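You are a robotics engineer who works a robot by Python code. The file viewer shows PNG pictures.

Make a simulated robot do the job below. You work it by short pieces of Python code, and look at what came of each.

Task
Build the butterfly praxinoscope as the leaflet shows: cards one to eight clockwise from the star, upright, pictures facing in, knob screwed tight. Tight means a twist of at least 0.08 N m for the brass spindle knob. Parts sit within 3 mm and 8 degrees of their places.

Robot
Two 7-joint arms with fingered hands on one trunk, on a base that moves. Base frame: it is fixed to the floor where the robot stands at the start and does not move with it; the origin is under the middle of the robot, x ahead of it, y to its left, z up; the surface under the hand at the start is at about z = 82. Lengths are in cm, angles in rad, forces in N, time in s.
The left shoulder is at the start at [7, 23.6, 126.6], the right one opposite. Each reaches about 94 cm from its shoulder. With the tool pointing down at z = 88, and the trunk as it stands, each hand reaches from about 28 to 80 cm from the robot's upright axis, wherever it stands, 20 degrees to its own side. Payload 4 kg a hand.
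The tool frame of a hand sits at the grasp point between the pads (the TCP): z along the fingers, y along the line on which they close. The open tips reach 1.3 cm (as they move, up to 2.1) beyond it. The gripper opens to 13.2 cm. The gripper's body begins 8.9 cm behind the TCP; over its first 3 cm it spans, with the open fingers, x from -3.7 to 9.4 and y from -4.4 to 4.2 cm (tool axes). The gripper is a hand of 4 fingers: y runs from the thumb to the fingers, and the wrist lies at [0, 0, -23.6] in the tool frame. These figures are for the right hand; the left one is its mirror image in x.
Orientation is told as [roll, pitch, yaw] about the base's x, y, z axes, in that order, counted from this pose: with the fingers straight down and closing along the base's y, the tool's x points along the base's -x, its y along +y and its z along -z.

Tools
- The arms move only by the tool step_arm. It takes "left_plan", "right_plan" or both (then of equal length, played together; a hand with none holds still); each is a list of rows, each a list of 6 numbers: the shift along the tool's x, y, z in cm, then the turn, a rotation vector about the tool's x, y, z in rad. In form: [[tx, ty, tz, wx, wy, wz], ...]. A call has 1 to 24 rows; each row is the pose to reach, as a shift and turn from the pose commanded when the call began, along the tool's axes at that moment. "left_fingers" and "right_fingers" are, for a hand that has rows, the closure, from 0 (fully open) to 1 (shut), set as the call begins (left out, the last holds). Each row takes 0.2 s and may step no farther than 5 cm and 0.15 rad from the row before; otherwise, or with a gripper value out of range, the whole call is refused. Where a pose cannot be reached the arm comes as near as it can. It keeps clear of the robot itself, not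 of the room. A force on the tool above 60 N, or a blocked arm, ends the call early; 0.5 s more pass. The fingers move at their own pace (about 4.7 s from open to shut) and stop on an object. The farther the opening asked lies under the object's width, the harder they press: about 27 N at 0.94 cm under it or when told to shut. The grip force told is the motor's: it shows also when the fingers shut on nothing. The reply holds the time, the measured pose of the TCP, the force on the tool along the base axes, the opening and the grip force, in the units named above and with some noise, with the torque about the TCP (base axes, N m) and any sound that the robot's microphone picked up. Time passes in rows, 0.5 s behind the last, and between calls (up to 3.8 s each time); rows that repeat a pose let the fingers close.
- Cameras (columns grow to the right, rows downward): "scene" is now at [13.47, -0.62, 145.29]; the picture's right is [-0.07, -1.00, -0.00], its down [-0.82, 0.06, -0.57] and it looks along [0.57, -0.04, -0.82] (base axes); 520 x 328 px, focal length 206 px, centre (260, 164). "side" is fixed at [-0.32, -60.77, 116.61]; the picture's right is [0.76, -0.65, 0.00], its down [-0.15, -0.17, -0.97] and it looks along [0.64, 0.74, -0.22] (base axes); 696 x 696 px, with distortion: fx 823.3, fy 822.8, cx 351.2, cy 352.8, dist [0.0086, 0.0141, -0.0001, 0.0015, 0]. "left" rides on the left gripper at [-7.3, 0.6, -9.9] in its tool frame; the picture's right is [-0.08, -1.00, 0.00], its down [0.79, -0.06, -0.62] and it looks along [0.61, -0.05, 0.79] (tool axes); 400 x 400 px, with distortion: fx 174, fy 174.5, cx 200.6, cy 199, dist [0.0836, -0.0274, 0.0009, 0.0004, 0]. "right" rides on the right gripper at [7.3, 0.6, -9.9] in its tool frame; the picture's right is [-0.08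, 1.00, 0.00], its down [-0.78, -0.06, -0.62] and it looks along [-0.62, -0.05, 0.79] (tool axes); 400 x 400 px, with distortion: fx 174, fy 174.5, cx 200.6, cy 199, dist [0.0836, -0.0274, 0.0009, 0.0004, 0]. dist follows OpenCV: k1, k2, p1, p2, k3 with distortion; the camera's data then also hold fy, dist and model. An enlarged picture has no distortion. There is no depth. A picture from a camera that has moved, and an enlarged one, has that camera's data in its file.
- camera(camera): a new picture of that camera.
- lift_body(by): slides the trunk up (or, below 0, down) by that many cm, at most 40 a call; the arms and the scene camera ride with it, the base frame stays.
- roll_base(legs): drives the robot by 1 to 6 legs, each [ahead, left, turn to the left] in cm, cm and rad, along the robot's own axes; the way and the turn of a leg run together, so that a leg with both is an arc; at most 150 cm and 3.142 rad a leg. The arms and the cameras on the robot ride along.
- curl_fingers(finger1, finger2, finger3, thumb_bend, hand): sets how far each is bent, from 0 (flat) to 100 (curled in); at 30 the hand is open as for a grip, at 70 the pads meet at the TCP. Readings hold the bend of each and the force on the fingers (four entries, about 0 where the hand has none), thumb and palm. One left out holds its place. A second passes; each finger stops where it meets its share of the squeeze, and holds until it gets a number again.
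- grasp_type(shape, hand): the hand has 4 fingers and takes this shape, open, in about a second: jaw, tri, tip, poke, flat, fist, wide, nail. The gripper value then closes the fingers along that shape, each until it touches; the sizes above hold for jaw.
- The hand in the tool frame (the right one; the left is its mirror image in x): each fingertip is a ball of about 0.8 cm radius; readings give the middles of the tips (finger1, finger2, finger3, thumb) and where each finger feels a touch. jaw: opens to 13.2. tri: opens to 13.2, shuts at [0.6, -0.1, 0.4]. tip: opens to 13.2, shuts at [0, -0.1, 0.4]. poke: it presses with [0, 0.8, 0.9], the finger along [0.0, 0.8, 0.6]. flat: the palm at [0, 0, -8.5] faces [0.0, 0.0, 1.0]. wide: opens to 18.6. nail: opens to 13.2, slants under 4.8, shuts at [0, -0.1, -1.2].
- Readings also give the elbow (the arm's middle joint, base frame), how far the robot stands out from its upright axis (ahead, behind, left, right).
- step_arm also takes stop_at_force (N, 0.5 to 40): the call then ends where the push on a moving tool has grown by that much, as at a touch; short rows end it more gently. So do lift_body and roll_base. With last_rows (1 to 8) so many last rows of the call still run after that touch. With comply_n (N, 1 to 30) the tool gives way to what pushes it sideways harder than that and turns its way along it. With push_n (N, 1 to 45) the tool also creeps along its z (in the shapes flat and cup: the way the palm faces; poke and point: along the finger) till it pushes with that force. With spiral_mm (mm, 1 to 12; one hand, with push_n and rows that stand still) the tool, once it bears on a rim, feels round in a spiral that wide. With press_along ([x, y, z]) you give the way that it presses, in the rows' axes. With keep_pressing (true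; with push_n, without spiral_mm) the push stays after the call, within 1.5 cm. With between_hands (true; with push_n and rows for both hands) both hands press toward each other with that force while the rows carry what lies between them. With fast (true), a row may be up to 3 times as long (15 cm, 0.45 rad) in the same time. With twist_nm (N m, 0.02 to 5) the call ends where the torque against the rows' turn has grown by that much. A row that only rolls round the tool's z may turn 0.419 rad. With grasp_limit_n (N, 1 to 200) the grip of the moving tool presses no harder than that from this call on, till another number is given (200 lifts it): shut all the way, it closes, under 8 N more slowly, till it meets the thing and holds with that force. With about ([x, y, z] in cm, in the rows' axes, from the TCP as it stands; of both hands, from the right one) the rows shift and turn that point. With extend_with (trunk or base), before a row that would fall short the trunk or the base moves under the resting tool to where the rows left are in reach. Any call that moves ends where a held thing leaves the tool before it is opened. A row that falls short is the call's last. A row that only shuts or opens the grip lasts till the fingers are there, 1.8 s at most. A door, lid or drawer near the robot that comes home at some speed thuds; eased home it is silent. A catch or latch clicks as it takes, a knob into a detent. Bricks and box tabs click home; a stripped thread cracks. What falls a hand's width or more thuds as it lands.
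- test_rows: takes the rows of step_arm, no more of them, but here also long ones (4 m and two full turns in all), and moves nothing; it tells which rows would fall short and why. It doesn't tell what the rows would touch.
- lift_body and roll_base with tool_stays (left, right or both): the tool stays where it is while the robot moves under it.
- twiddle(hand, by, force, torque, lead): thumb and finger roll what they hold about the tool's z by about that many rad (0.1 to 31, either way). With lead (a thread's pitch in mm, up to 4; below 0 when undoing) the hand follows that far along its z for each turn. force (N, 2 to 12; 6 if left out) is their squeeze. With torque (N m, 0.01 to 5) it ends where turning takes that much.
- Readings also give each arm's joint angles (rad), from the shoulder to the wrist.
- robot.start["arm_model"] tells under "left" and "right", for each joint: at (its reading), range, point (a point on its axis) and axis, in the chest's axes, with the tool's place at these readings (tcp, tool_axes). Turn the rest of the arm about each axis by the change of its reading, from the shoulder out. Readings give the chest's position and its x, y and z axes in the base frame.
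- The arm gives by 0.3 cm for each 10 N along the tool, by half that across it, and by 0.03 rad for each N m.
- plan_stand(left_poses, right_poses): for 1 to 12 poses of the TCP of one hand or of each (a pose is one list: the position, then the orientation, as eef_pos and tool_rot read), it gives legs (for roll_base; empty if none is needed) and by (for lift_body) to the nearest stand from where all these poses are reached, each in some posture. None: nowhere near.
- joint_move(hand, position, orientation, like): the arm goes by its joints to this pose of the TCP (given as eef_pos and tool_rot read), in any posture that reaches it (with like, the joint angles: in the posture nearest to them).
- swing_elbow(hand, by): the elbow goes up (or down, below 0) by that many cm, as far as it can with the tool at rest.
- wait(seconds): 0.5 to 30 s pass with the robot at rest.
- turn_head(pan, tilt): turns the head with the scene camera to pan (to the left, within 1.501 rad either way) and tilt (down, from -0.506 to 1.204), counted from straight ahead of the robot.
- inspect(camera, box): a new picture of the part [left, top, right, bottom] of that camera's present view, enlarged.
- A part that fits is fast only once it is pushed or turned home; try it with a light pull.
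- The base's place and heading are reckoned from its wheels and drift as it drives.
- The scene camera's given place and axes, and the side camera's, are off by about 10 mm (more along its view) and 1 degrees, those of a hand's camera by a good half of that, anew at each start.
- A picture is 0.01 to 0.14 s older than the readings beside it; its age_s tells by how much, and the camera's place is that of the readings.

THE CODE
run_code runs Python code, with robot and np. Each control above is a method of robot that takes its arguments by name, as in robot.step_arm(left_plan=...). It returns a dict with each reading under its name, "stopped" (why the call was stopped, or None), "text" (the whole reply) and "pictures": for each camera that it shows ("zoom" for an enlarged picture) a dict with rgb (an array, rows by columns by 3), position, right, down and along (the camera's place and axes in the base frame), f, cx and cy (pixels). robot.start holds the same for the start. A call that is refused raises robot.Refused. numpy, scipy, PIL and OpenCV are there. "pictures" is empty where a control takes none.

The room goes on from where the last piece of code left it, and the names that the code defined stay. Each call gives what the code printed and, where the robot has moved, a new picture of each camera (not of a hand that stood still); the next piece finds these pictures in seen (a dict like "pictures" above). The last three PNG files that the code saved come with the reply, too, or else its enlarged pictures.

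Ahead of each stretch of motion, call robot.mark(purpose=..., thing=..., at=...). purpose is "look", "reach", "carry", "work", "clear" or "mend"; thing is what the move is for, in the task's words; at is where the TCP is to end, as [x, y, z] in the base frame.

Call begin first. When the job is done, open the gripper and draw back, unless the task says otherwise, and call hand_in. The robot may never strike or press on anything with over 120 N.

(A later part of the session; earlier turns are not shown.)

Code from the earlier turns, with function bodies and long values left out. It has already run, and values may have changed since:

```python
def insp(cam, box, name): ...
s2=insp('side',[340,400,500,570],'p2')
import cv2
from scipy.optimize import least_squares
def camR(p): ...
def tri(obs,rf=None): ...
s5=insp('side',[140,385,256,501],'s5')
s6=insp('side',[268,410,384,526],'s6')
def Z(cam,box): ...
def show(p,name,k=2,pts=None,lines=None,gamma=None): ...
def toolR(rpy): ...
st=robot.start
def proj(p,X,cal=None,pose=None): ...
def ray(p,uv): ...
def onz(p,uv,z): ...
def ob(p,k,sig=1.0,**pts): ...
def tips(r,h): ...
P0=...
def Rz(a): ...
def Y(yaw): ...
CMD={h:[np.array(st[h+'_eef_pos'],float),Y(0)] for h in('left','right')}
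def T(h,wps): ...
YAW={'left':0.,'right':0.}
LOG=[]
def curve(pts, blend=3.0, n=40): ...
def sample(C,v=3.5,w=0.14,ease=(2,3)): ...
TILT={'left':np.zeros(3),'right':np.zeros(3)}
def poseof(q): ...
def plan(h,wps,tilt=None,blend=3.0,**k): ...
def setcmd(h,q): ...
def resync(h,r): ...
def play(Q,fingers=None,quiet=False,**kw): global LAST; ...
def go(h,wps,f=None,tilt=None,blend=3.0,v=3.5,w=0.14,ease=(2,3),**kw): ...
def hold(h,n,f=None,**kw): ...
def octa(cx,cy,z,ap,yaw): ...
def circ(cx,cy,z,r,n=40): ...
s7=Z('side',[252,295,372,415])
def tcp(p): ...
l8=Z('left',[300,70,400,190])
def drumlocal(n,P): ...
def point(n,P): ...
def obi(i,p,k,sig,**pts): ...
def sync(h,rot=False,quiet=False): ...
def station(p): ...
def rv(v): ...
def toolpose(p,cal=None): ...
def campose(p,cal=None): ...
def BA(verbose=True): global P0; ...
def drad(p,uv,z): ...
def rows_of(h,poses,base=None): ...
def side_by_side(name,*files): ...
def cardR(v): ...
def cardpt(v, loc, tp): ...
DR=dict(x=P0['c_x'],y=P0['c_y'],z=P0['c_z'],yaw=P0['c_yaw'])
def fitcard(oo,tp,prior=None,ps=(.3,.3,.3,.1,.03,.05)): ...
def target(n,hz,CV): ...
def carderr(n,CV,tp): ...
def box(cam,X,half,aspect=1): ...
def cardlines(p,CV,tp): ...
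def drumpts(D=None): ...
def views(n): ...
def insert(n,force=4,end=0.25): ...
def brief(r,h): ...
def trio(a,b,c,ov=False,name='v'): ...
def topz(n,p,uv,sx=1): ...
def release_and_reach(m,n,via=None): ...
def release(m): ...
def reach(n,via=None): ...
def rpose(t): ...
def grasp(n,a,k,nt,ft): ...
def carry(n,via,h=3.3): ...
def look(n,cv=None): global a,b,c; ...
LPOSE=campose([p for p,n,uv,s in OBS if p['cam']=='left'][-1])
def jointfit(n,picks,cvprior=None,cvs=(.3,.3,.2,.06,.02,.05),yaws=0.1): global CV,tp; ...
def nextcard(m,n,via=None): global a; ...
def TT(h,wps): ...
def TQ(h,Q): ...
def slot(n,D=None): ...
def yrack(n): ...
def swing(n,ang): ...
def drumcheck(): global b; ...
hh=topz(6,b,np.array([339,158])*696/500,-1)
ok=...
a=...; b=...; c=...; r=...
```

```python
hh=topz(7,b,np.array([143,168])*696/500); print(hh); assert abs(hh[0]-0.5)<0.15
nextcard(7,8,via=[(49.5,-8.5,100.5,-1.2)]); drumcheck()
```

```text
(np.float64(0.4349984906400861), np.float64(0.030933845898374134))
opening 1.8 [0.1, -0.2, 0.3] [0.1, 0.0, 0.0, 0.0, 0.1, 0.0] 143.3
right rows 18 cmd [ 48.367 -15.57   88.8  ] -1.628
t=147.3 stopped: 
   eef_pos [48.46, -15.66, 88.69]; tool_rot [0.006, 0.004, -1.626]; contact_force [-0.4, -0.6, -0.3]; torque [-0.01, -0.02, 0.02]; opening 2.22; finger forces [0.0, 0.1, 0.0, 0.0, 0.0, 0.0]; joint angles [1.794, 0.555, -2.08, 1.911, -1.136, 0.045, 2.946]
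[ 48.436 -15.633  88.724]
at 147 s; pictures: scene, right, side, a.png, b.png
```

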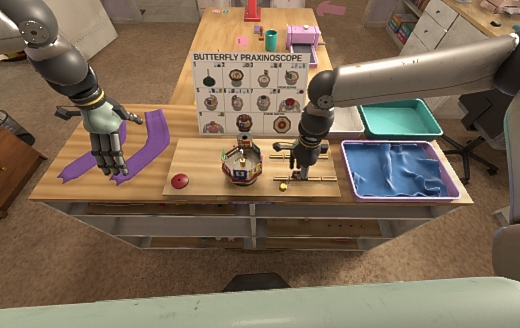

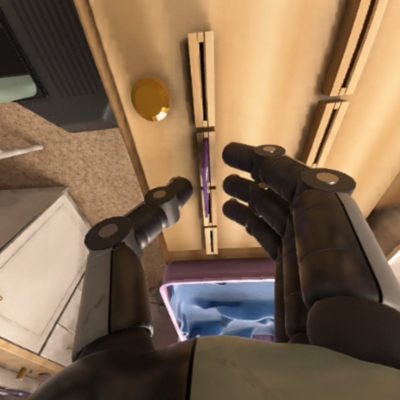

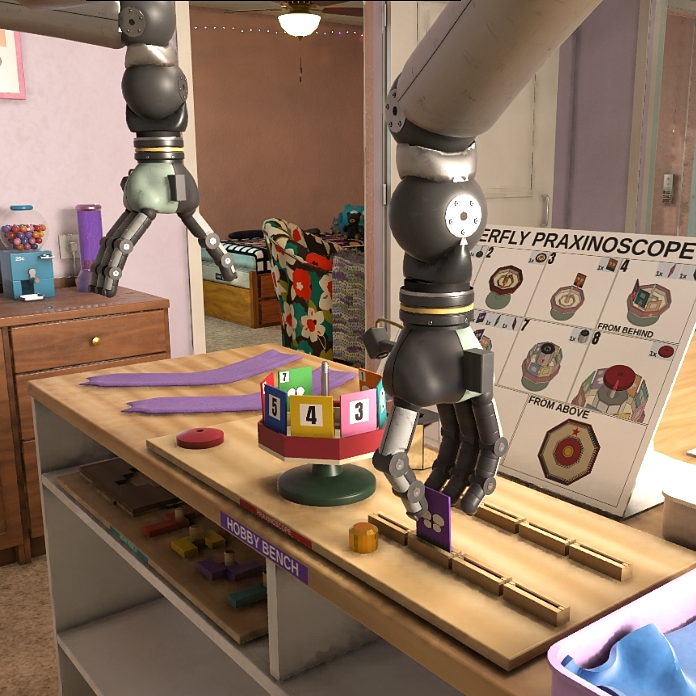

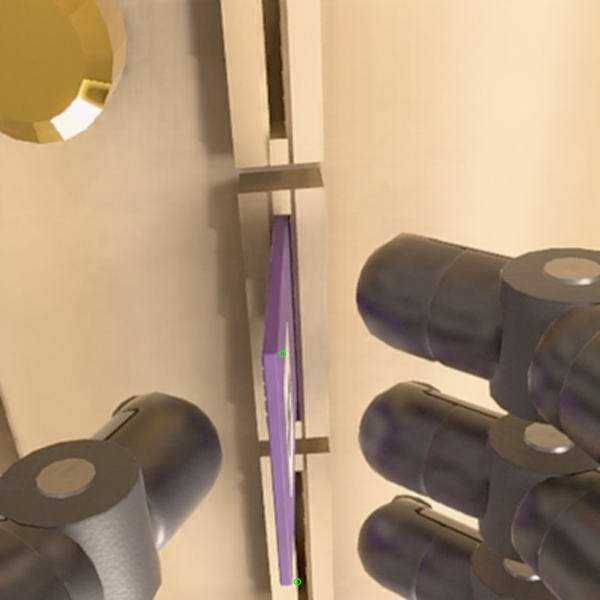

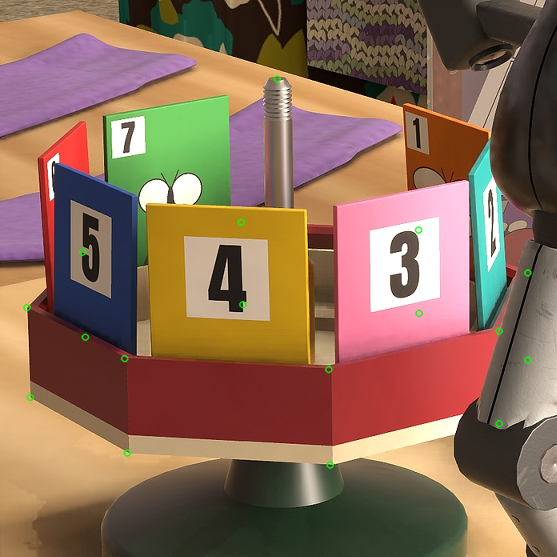

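```python
DR['yaw']+=0.007
kn2=Z('right',[115,65,185,135])
CVN=np.array([0.0,-0.45,5.55,0.078,-0.005,0])
grasp(8,a,1.5,(269,353),(285,584))
r=carry(8,[(50.5,-11,103),(56.8,0,103)])
look(8)
```

```text
tool is [ 48.551 -15.635  88.727] cmd [ 48.367 -15.57   88.8  ] rot err [-0.005  0.004 -0.002] res [-0.39   0.185  0.623 -0.276]
[4.4, 2.0, 2.1, 0.1, 7.9, 0.0] [[2.24, 0.55, 0.61], [0.0, 0.81, 0.5], [-2.28, 0.69, 0.56], [-0.01, -0.86, 0.3]] [0.5, 0.15, 0.68]
right rows 17 cmd [56.462  6.525 96.996] -0.897
t=153.3 stopped: 
   eef_pos [56.44, 6.58, 97.13]; tool_rot [0.081, -0.001, -0.9]; contact_force [0.7, -0.6, 0.0]; torque [0.01, -0.02, 0.02]; opening 0.0; finger forces [2.4, 1.5, 2.2, 0.0, 6.2, 0.0]; joint angles [1.897, -0.04, -2.012, 1.367, -1.124, 0.351, 2.335]
at 153 s; pictures: scene, right, side, a.png, b.png, c.png
```

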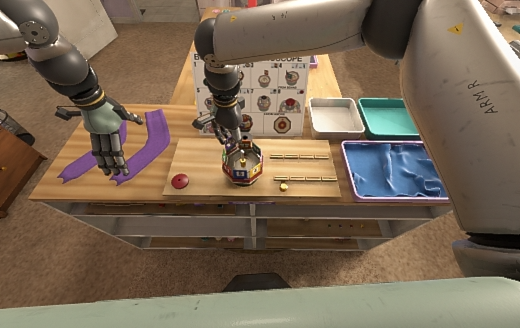

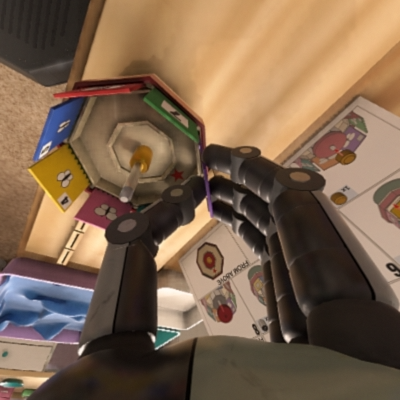

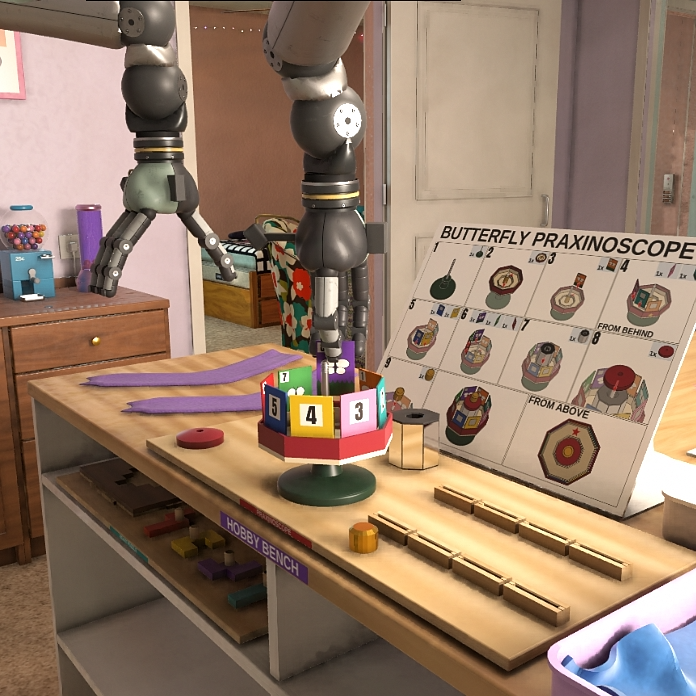

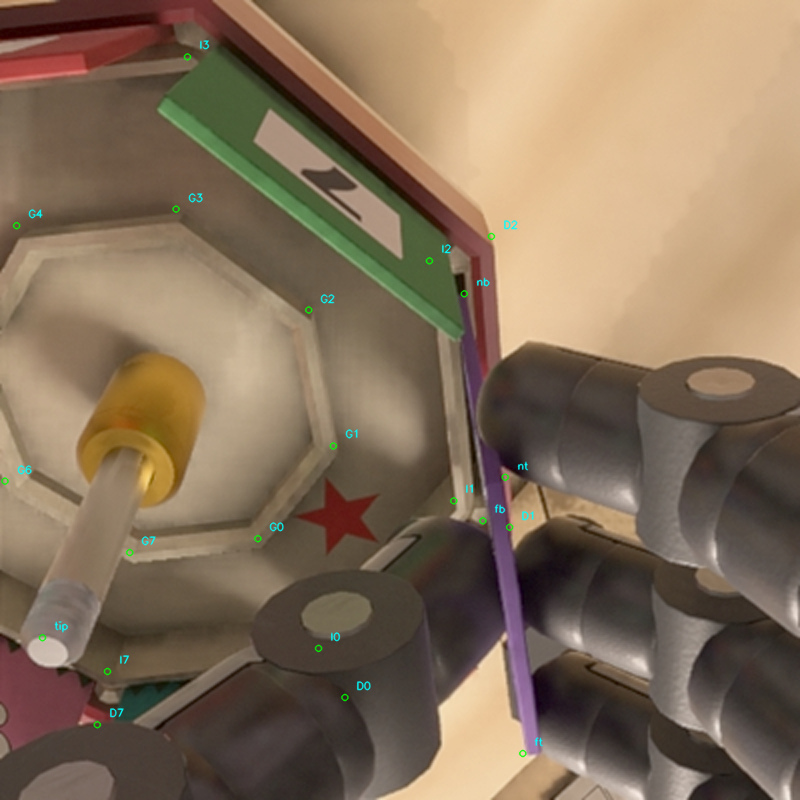

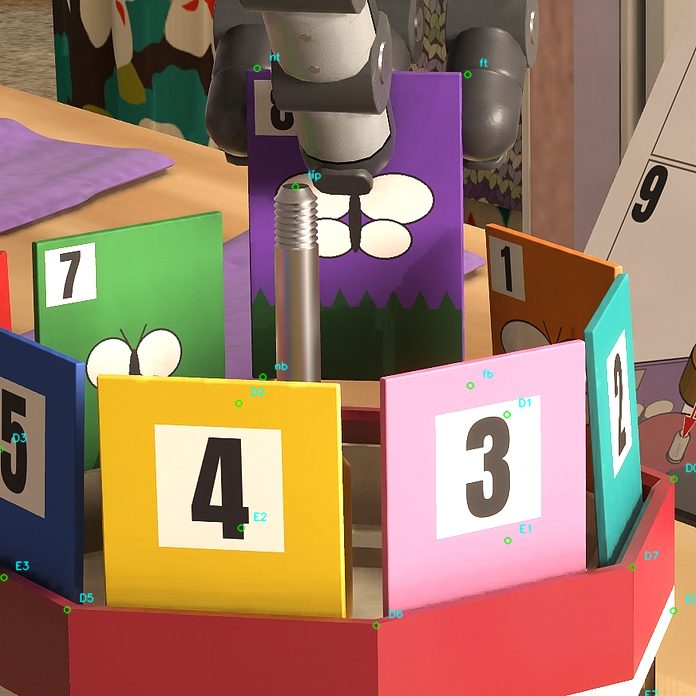

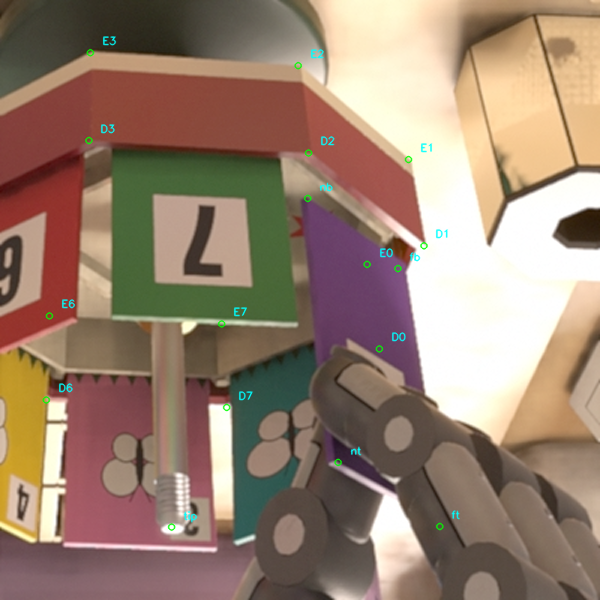

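```python
ok=jointfit(8,[(a,2,dict(G3=(182,219),G4=(22,235),G2=(312,318),G1=(336,452),G0=(262,544),G7=(134,558),I7=(110,681),tip=(48,652),nb=(463,297),nt=(491,474),ft=(533,753),D2=(494,245))),
 (b,1,dict(nt=(247,71),ft=(461,72),D5=(68,611),D6=(377,626),D7=(633,567),D0=(674,479))),
 (c,1.5,dict(nb=(302,199),fb=(404,262),D3=(89,141),D2=(309,153),D1=(425,246),tip=(172,528)))])
if ok:
    r=insert(8); a,b,c=views(8); trio(a,b,c)
    pr_l=Z('left',[222,224,289,291]); pr_s=Z('side',[355,385,471,501]); show(pr_l,'c',1.5,gamma=0.8); show(pr_s,'b',1)
```

```text
tool off [-0.104  0.067 -0.048  0.003  0.001 -0.001] card [-0.012 -0.331  5.509  0.059 -0.012 -0.074] drum {'x': 51.764, 'y': 2.808, 'z': 88.128, 'yaw': 3.031} left [0.005 0.001 0.004]
rms 0.61 [('righttip', array([-0. , -2.2]))]
bottom: along 0.113 out 0.073 height 3.302 turn [-0.02  -0.007 -0.071]
right rows 10 cmd [56.476  6.494 93.897] -0.896
t=155.8 stopped: 
   eef_pos [56.63, 6.43, 94.08]; tool_rot [0.066, 0.01, -0.971]; contact_force [1.5, -0.5, 3.4]; torque [-0.02, 0.03, 0.04]; opening 0.0; finger forces [3.1, 1.1, 2.6, 0.1, 6.6, 0.1]; joint angles [1.852, -0.059, -2.051, 1.332, -1.091, 0.342, 2.395]
at 156 s; pictures: scene, right, side, v.png, c.png, b.png
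```

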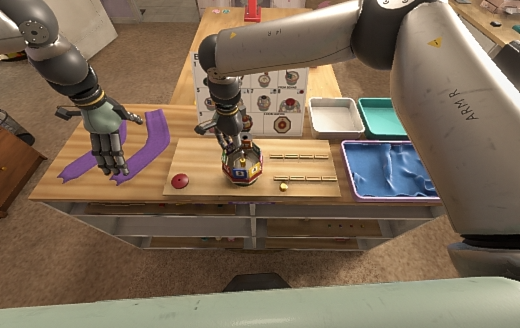

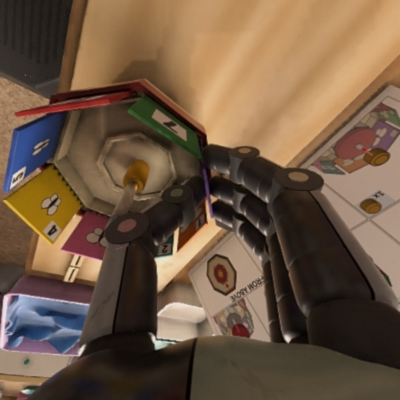

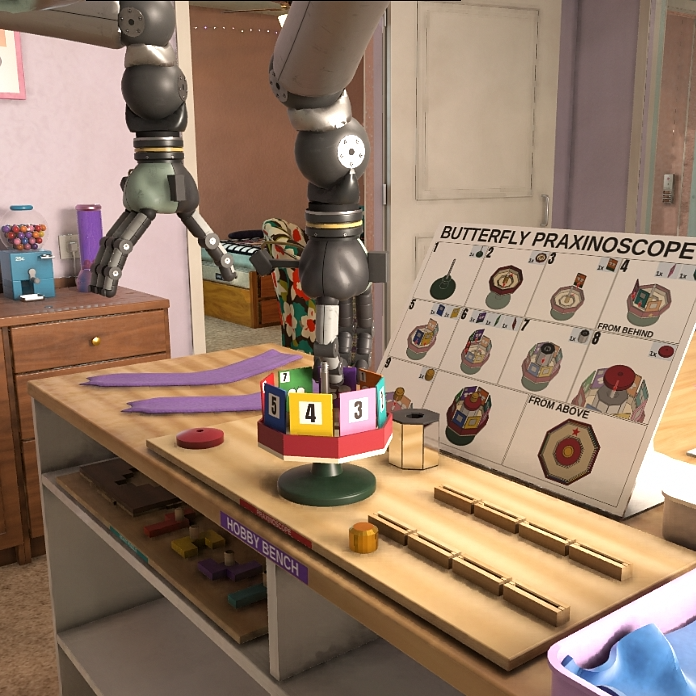

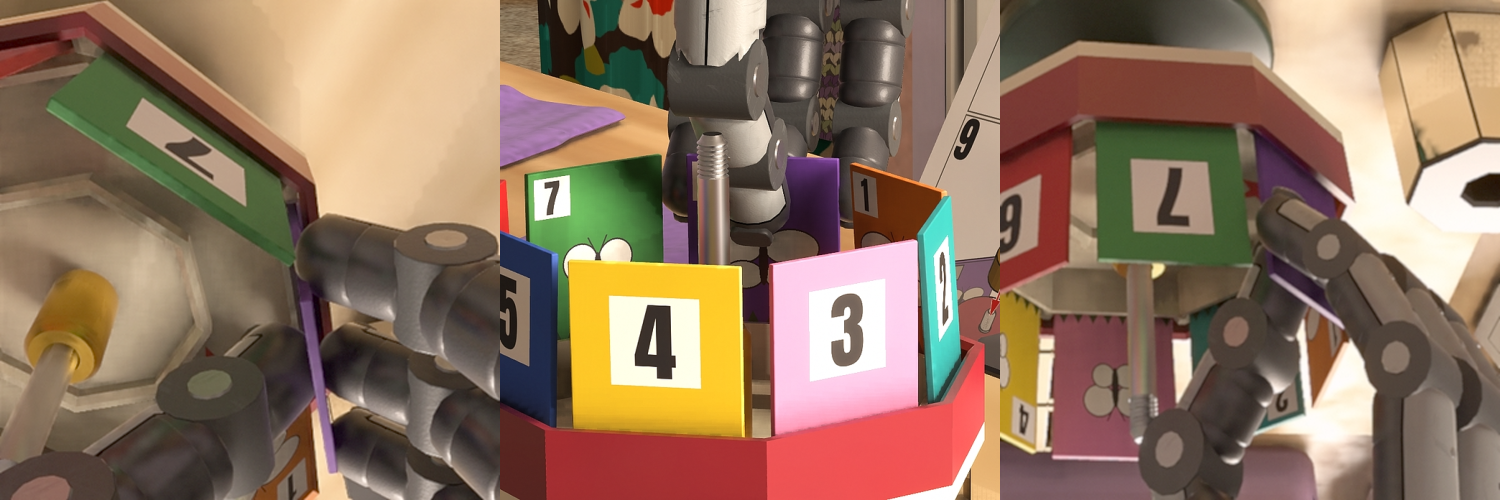

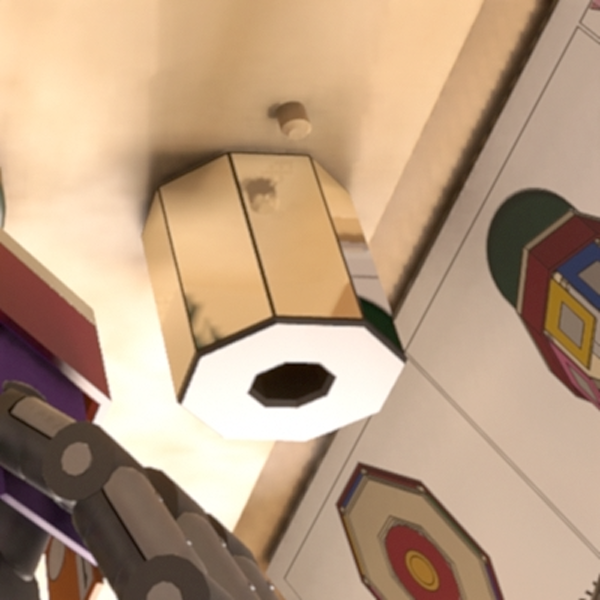

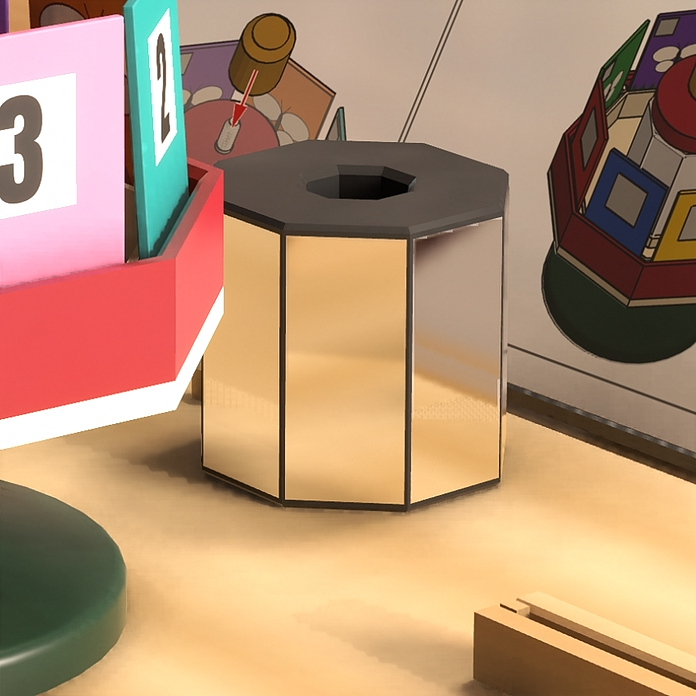

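```python
print(topz(8,b,np.array([339,158])*696/500,-1))
zb=P0['zb']
def prismpt(v,i,z): 
    ang=v[2]+np.pi-np.pi/8+i*np.pi/4; return np.array([v[0]+v[3]*np.cos(ang),v[1]+v[3]*np.sin(ang),zb+z])
po=[(pr_s,1,0,0,(202,471)),(pr_s,1,1,0,(283,505)),(pr_s,1,2,0,(407,511)),(pr_s,1,3,0,(501,484)),(pr_s,1,1,1,(283,232)),(pr_s,1,2,1,(411,236)),(pr_s,1,3,1,(504,213)),
 (pr_l,1.5,0,0,(159,188)),(pr_l,1.5,7,0,(229,153)),(pr_l,1.5,6,0,(311,154)),(pr_l,1.5,0,1,(198,352)),(pr_l,1.5,7,1,(274,318)),(pr_l,1.5,6,1,(362,320)),
 (l8,2,6,0,(396,246)),(l8,2,7,0,(312,425)),(l8,2,5,0,(594,105)),(l8,2,6,1,(734,355)),(l8,2,7,1,(588,577))]
s=least_squares(lambda v:np.concatenate([proj(p,prismpt(v,i,t*v[4]),pose=LPOSE if p is pr_l else None)-np.array(uv)/k for p,k,i,t,uv in po]),[64,2,-0.1,3,5.4]); PV=s.x
print('prism',PV,'flats',2*PV[3]*np.cos(np.pi/8),np.round(s.fun,1))
def depth(p,X): o,R=campose(p); return np.linalg.norm(X-o)
def radz(p,uv,c):   # radius and height of a silhouette point about an upright axis at c
    o,d=ray(p,uv); t=(np.array(c)-o[:2])@d[:2]/(d[:2]@d[:2]); Q=o+t*d; return round(np.linalg.norm(Q[:2]-c),3),round(Q[2]-zb,3)
cc=(P0['capx'],P0['capy']); print('cap',[radz(s5,u,cc) for u in [(217,312),(219,352),(502,288),(503,331),(337,275),(381,273)]])
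kc=(P0['kx'],P0['ky']); print('knob',[radz(s2,u,kc) for u in [(57,535),(59,603),(177,532),(177,600),(76,518),(159,515)]])
sc=(P0['sx'],P0['sy']); print('spindle',[radz(s7,np.array(u)/1.5,sc) for u in [(610,576),(650,576),(599,595),(666,595),(601,670),(668,670)]], 'stand', radz(s6,(57,480),sc),radz(s6,(57,437),sc))
```

```text
(np.float64(0.42314318891432645), np.float64(0.061944794002504494))
prism [64.057  2.133 -0.073  3.002  5.326] flats 5.547226541559657 [ 2.5  2.7  0.1  2.9  0.6  2.2 -1.2  2.1  1.4  0.4 -0.6  0.8 -0.2  0.4 -0.7 -4.  -0.9 -3.7 -2.1 -2.2 -0.3 -1.5  0.9 -1.8  1.2 -1.2 -1.6 -1.6 -1.9 -2.8 -2.5
  0.3  2.4  1.   1.3  0.5]
cap [(np.float64(2.869), np.float64(0.82)), (np.float64(2.876), np.float64(-0.037)), (np.float64(2.894), np.float64(0.917)), (np.float64(2.875), np.float64(-0.013)), (np.float64(0.428), np.float64(1.409)), (np.float64(0.459), np.float64(1.388))]
knob [(np.float64(1.285), np.float64(1.626)), (np.float64(1.258), np.float64(0.046)), (np.float64(1.29), np.float64(1.685)), (np.float64(1.287), np.float64(0.107)), (np.float64(0.874), np.float64(2.011)), (np.float64(0.906), np.float64(2.073))]
spindle [(np.float64(0.255), np.float64(13.604)), (np.float64(0.212), np.float64(13.595)), (np.float64(0.388), np.float64(13.378)), (np.float64(0.395), np.float64(13.364)), (np.float64(0.38), np.float64(12.476)), (np.float64(0.404), np.float64(12.461))] stand (np.float64(5.168), np.float64(-0.071)) (np.float64(5.145), np.float64(0.724))
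at 156 s; pictures: none, as the robot has not moved
```

```python
r=release(8); assert max(r['right_finger forces'])<0.6
p=CMD['right'][0].copy(); px,py,pyaw=PV[0],PV[1]-0.03,PV[2]
robot.mark(purpose='reach',thing='mirror prism',at=[px,py,88.35])
r=go('right',[np.r_[p[0],p[1],100.5,YAW['right'],TILT['right']],(px-0.5,py+0.3,99,pyaw)],tilt=[0,0,0],blend=2,v=3,ease=(3,2),quiet=True)
r=robot.grasp_type(shape='tip',hand='right'); LAST=r; print(r['right_fingertips'])
r=go('right',[(px,py,96,pyaw),(px,py,90.6,pyaw)],f=0.43,v=1.3,ease=(1,2),blend=1)
print(r['right_fingertips'])
a=Z('right',[110,60,300,250]); print(tcp(a)[0]); b=Z('side',[300,330,480,490])
show(a,'a',2,gamma=0.7,pts=proj(a,[prismpt(PV,i,5.33) for i in range(8)]+[[PV[0],PV[1],zb+5.45]],pose=rpose(CMD['right']))); show(b,'b',1)
```

```text
opening 1.65 [-0.3, -0.2, -0.5] [0.0, 0.0, 0.0, 0.0, 0.0, 0.1] 157.4
[[2.28, 9.58, -0.73], [-0.04, 7.32, 0.6], [-2.27, 9.36, -0.59], [0.05, -7.15, 0.48]]
right rows 9 cmd [64.057  2.103 90.6  ] -0.073
t=163.9 stopped: 
   eef_pos [64.11, 2.06, 90.75]; tool_rot [-0.005, -0.004, -0.071]; contact_force [-0.8, 0.0, -0.1]; torque [0.01, -0.02, 0.0]; opening 7.63; finger forces [0.1, 0.0, 0.0, 0.0, 0.1, 0.0]; joint angles [1.735, -0.18, -2.225, 0.864, -1.121, 0.546, 1.192]
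[[2.36, 10.19, -1.09], [0.04, 4.47, 0.48], [-2.21, 10.36, -1.29], [-0.01, -4.82, 0.45]]
[64.151  2.04  90.903]
at 164 s; pictures: scene, right, side, a.png, b.png
```

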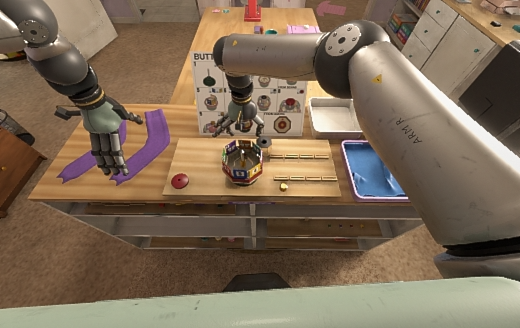

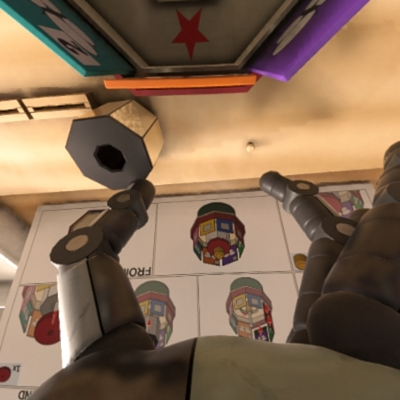

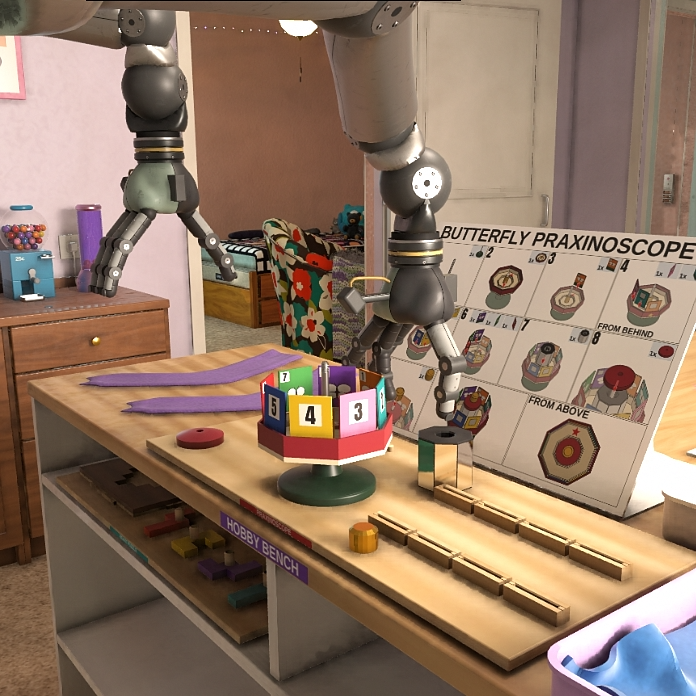

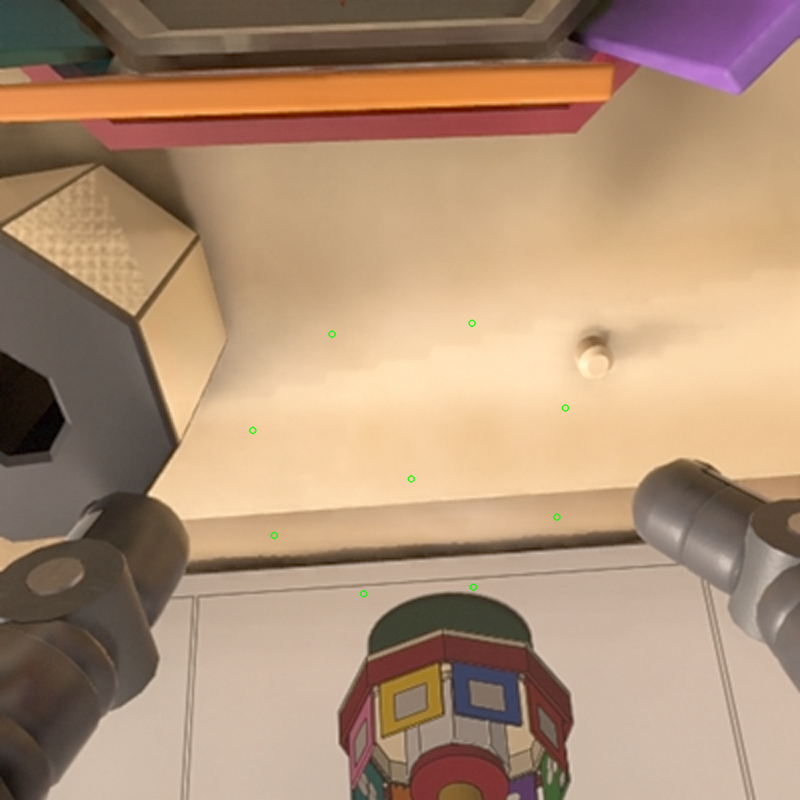

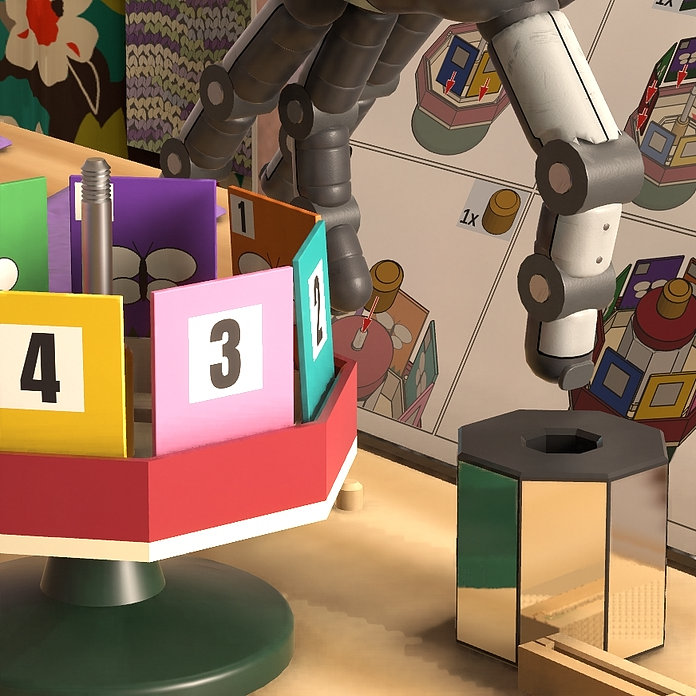

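```python
for h,q,r in LOG[-3:]: print({k:v for k,v in r.items() if k not in st or k in('stopped','right_contact_force')})
a=Z('right',[55,85,175,205]); b=Z('side',[388,400,504,516]); c=Z('scene',[215,120,302,175]); d=Z('left',[215,230,282,297])
show(a,'a',2,gamma=0.7); show(b,'b',1); show(c,'c',2)
```

```text
{'stopped': None, 'left_mean force': [-0.18, -0.18, -0.06], 'right_contact_force': [-0.3, -0.2, -0.5], 'right_mean force': [0.15, -0.08, 1.14], "right joints allow a turn about the tool's z of": [0.698, -5.76]}
{'stopped': None, 'right_contact_force': [-0.3, 0.0, -0.3], "right joints allow a turn about the tool's z of": [1.92, -4.538]}
{'stopped': None, 'right_contact_force': [-0.8, 0.0, -0.1], "right joints allow a turn about the tool's z of": [2.094, -4.538]}
at 164 s; pictures: a.png, b.png, c.png
```

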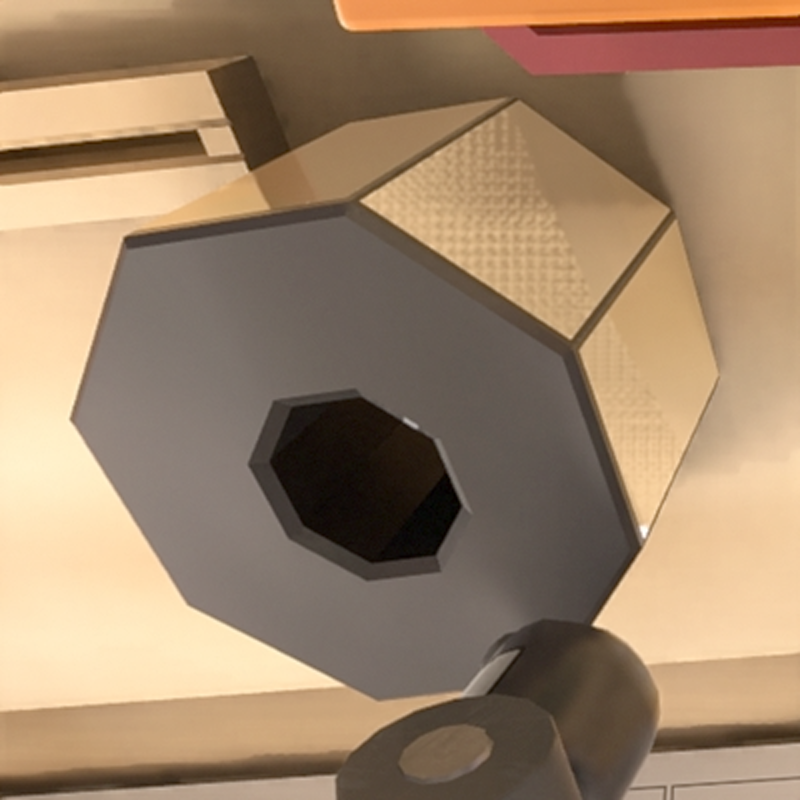

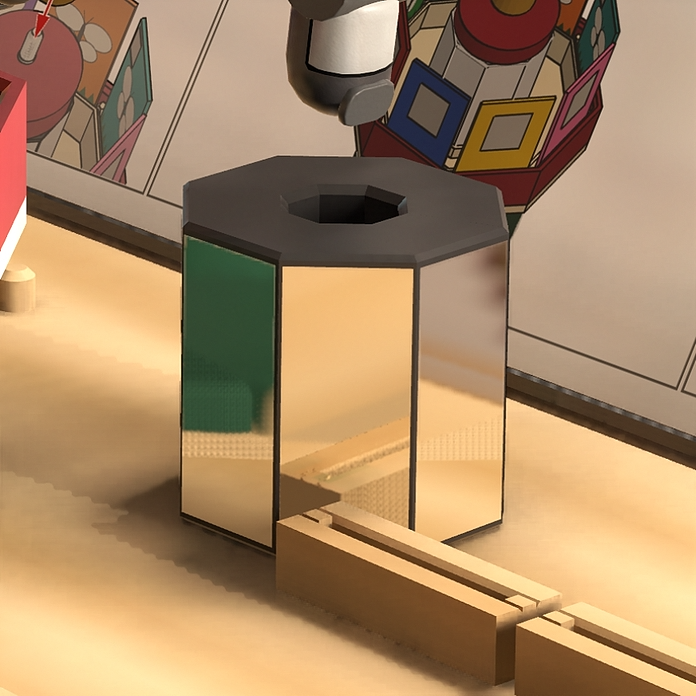

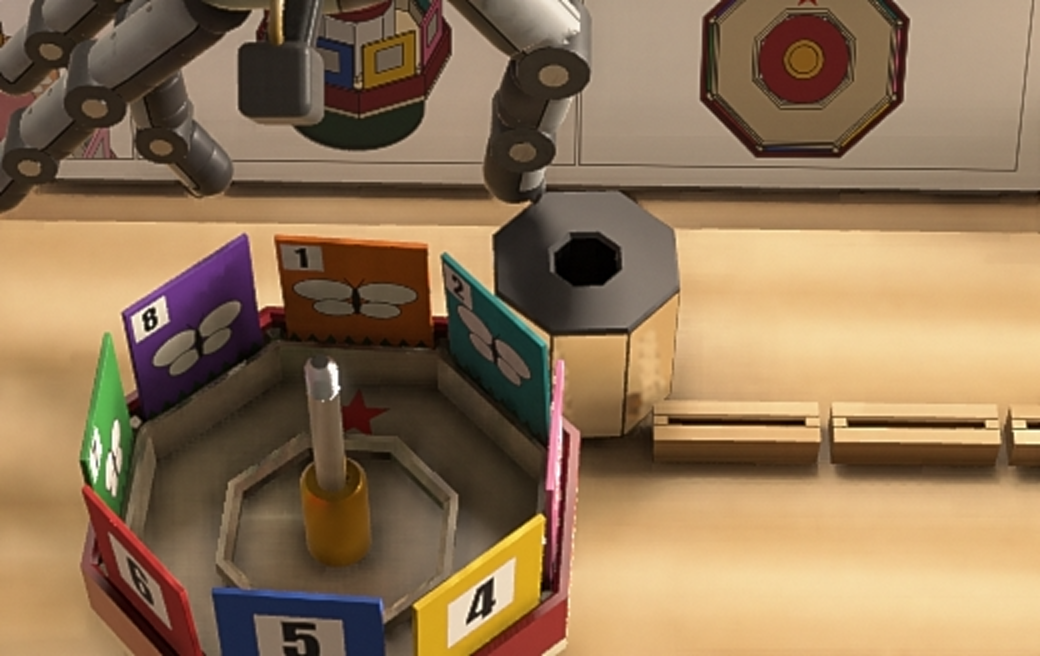

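```python
po=[(a,2,0,1,(356,199)),(a,2,1,1,(123,238)),(a,2,2,1,(71,419)),(a,2,3,1,(188,604)),(a,2,4,1,(381,700)),(a,2,7,1,(577,348)),(a,2,6,1,(642,545)),(a,2,0,0,(515,98)),(a,2,7,0,(674,213)),(a,2,6,0,(719,376)),
(b,1,0,1,(183,231)),(b,1,0,0,(181,518)),(b,1,1,1,(278,262)),(b,1,2,1,(416,266)),(b,1,3,1,(509,237)),(b,1,3,0,(503,522))]
o0,Rc=CMD['right']
def f_(v):
    t=(o0+v[6:9],rv(v[9:12])@Rc)
    return np.r_[np.concatenate([proj(p,prismpt(v,i,v[4] if tt else v[5]),pose=rpose(t) if p is a else None)-np.array(uv)/k for p,k,i,tt,uv in po]),v[6:9]/.12,v[9:12]/.004,(v[3]-3.0)/.02,(v[4]-5.33)/.03]
s=least_squares(f_,[61.5,-4.7,-0.07,3,5.33,0.1,0,0,0,0,0,0]); print(s.x,np.round(s.fun,1)); PV=s.x[:6]
assert np.abs(s.fun).max()<4
CMD['right']=[o0+s.x[6:9],rv(s.x[9:12])@Rc]
px,py=PV[:2]; gy=PV[2]-np.pi/4
print(TQ('right',[(px,py,91.5,gy),(px,py,88.35,gy),(px,py,103.5,gy),(51.75,2.8,103.5,-0.9),(51.75,2.8,93.6,-0.9)]))
robot.mark(purpose='reach',thing='mirror prism',at=[px,py,88.35])
r=go('right',[(px+1.7,py+3,91.8,gy+0.3),(px,py,91.8,gy),(px,py,88.35,gy)],v=1.8,w=0.13,ease=(1,2),blend=1.2,stop_at_force=4)
a=Z('right',[110,70,310,270]); b=Z('side',[340,360,520,520])
show(a,'a',2,gamma=0.7,pts=proj(a,[prismpt(PV,i,5.33) for i in range(8)]+[[PV[0],PV[1],zb+5.45]],pose=rpose(CMD['right']))); show(b,'b',0.8)
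```

```text
[61.668 -4.73  -0.014  3.018  5.335  0.089  0.04  -0.021  0.036  0.001 -0.002 -0.   ] [-1.7  0.8  1.8 -1.   0.1 -0.1 -0.   0.4 -0.7  0.3 -0.5 -0.7  1.1  0.7  0.2 -0.2 -0.1 -0.3 -0.2  0.4 -0.  -0.4 -0.5 -1.8  1.2  1.2  0.7 -0.2 -0.3 -0.4 -1.2
  1.7  0.3 -0.2  0.3  0.2 -0.4 -0.   0.9  0.2]
every row is in reach
right rows 9 cmd [61.668 -4.73  88.35 ] -0.799
t=168.7 stopped: 
   eef_pos [61.59, -4.71, 88.49]; tool_rot [-0.001, -0.007, -0.802]; contact_force [0.1, -0.1, 0.0]; torque [-0.01, -0.01, -0.04]; opening 7.63; finger forces [0.1, 0.1, 0.0, 0.0, 0.0, 0.0]; joint angles [1.676, 0.099, -2.014, 1.148, -1.213, 0.26, 1.874]
at 169 s; pictures: scene, right, side, a.png, b.png
```

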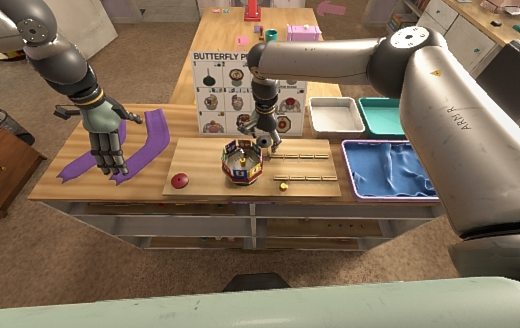

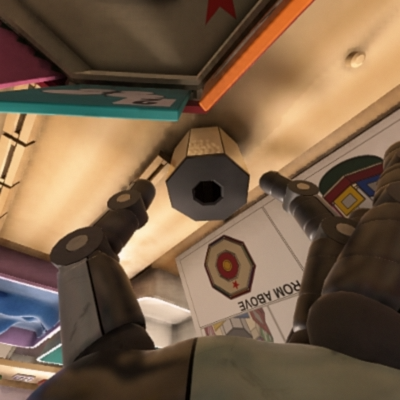

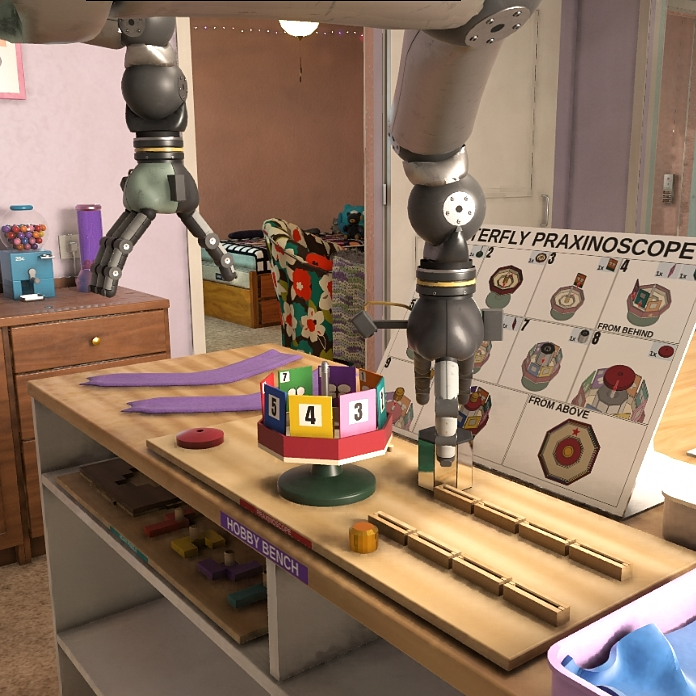

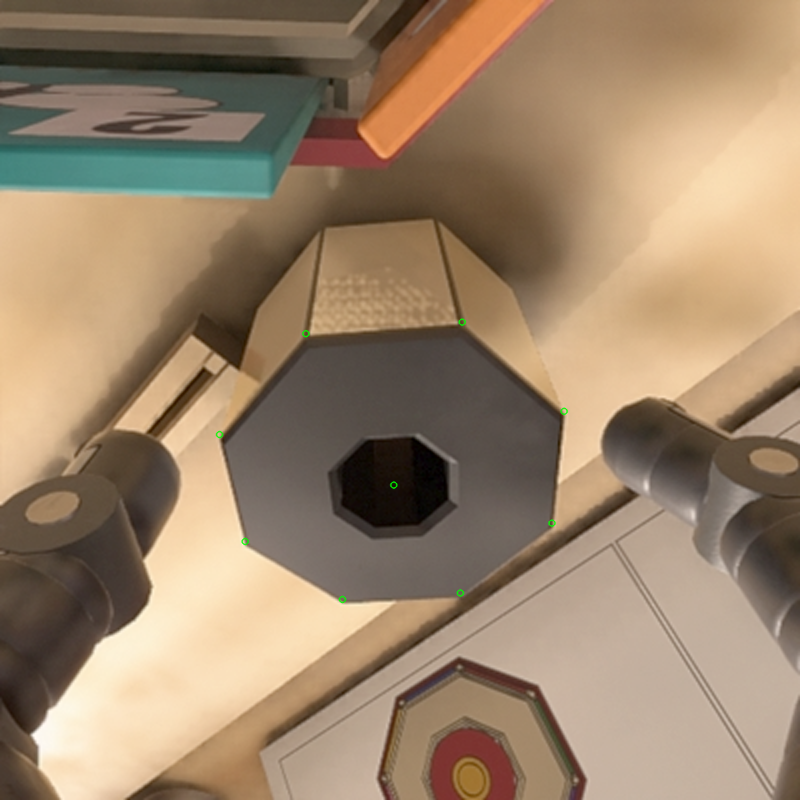

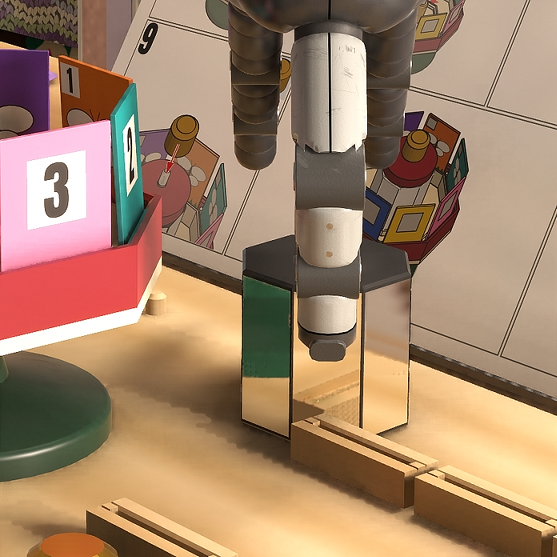

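```python
r=hold('right',1,f=0.68,grasp_limit_n=10); print(r['right_fingertips'],r.get('right_touch'))
if r['right_finger forces'][4]<6: r=hold('right',2); print(r['right_fingertips'],r.get('right_touch'))
assert r['right_finger forces'][4]>6
SX,SY=P0['sx'],P0['sy']; yP=DR['yaw']-np.pi-np.pi/4
robot.mark(purpose='carry',thing='mirror prism',at=[SX,SY,93.8])
r=go('right',[(px,py,104,gy),(SX,SY,104,yP),(SX,SY,102.5,yP)],v=2.6,ease=(3,3),blend=[3.5,1.0]); print(r['right_fingertips'],r.get('right_touch'))
a=Z('right',[110,50,310,250]); b=Z('side',[245,310,405,470]); c=Z('left',[160,240,250,330])
def prloc(i,z): ang=-np.pi/8+i*np.pi/4; return np.array([PV[3]*np.cos(ang),PV[3]*np.sin(ang),-z])
PN=np.array([0,0,5.15,0,0,0.])
def lab(p,nm,k,g,pts,pose=None):
    U=proj(p,list(pts.values()),pose=pose); show(p,nm,k,gamma=g,pts=U); im=cv2.imread(nm+'.png')
    for x,u in zip(pts,U):
        if np.abs(u).max()<5000: cv2.putText(im,x,(int(u[0]*k)+10,int(u[1]*k)-8),0,0.35,(255,255,0),1,cv2.LINE_AA)
    cv2.imwrite(nm+'.png',im)
def prpts(v,t): return {**{'T%d'%i:cardpt(v,prloc(i,5.25),t) for i in range(8)},**{'U%d'%i:cardpt(v,prloc(i,0),t) for i in range(8)}}
pp={**prpts(PN,CMD['right']),**{k:v for k,v in drumpts().items() if k[0] in 'Dt'}}
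lab(a,'a',2,.7,{**pp,**{k:v for k,v in drumpts().items() if k[0] in 'G'}},rpose(CMD['right'])); lab(b,'b',1.3,None,pp); lab(c,'c',1.5,.7,pp,LPOSE)
```

```text
right rows 1 cmd [61.668 -4.73  88.35 ] -0.799
t=170.2 stopped: 
   eef_pos [61.63, -4.84, 88.47]; tool_rot [-0.001, -0.007, -0.802]; contact_force [0.6, 0.1, -0.6]; mean force [0.05, 0.17, 0.14]; torque [-0.04, 0.0, 0.0]; opening 5.07; finger forces [0.0, 9.0, 0.0, 0.1, 8.9, 0.0]; joint angles [1.676, 0.099, -2.014, 1.147, -1.213, 0.26, 1.874]
[[2.32, 9.33, -0.51], [-0.04, 3.18, 0.53], [-2.32, 9.43, -0.45], [-0.01, -3.65, 0.35]] [None, [-0.05, 2.55, 0.55], None, [-0.09, -2.92, 0.39]]
right rows 14 cmd [ 51.752   2.834 102.5  ] -0.896
t=173.4 stopped: 
   eef_pos [51.67, 2.83, 102.55]; tool_rot [0.003, -0.007, -0.891]; contact_force [-0.1, -0.4, -0.4]; torque [0.0, -0.01, 0.01]; opening 5.07; finger forces [0.0, 8.9, 0.0, 0.0, 8.9, 0.0]; joint angles [2.019, 0.061, -1.944, 1.567, -1.232, 0.438, 2.391]
[[2.27, 7.91, 0.42], [-0.04, 3.18, 0.53], [-2.32, 8.18, 0.38], [-0.01, -3.65, 0.35]] [None, [-0.02, 2.58, 0.51], None, [0.04, -3.09, 0.38]]
at 173 s; pictures: scene, right, side, a.png, b.png, c.png
```

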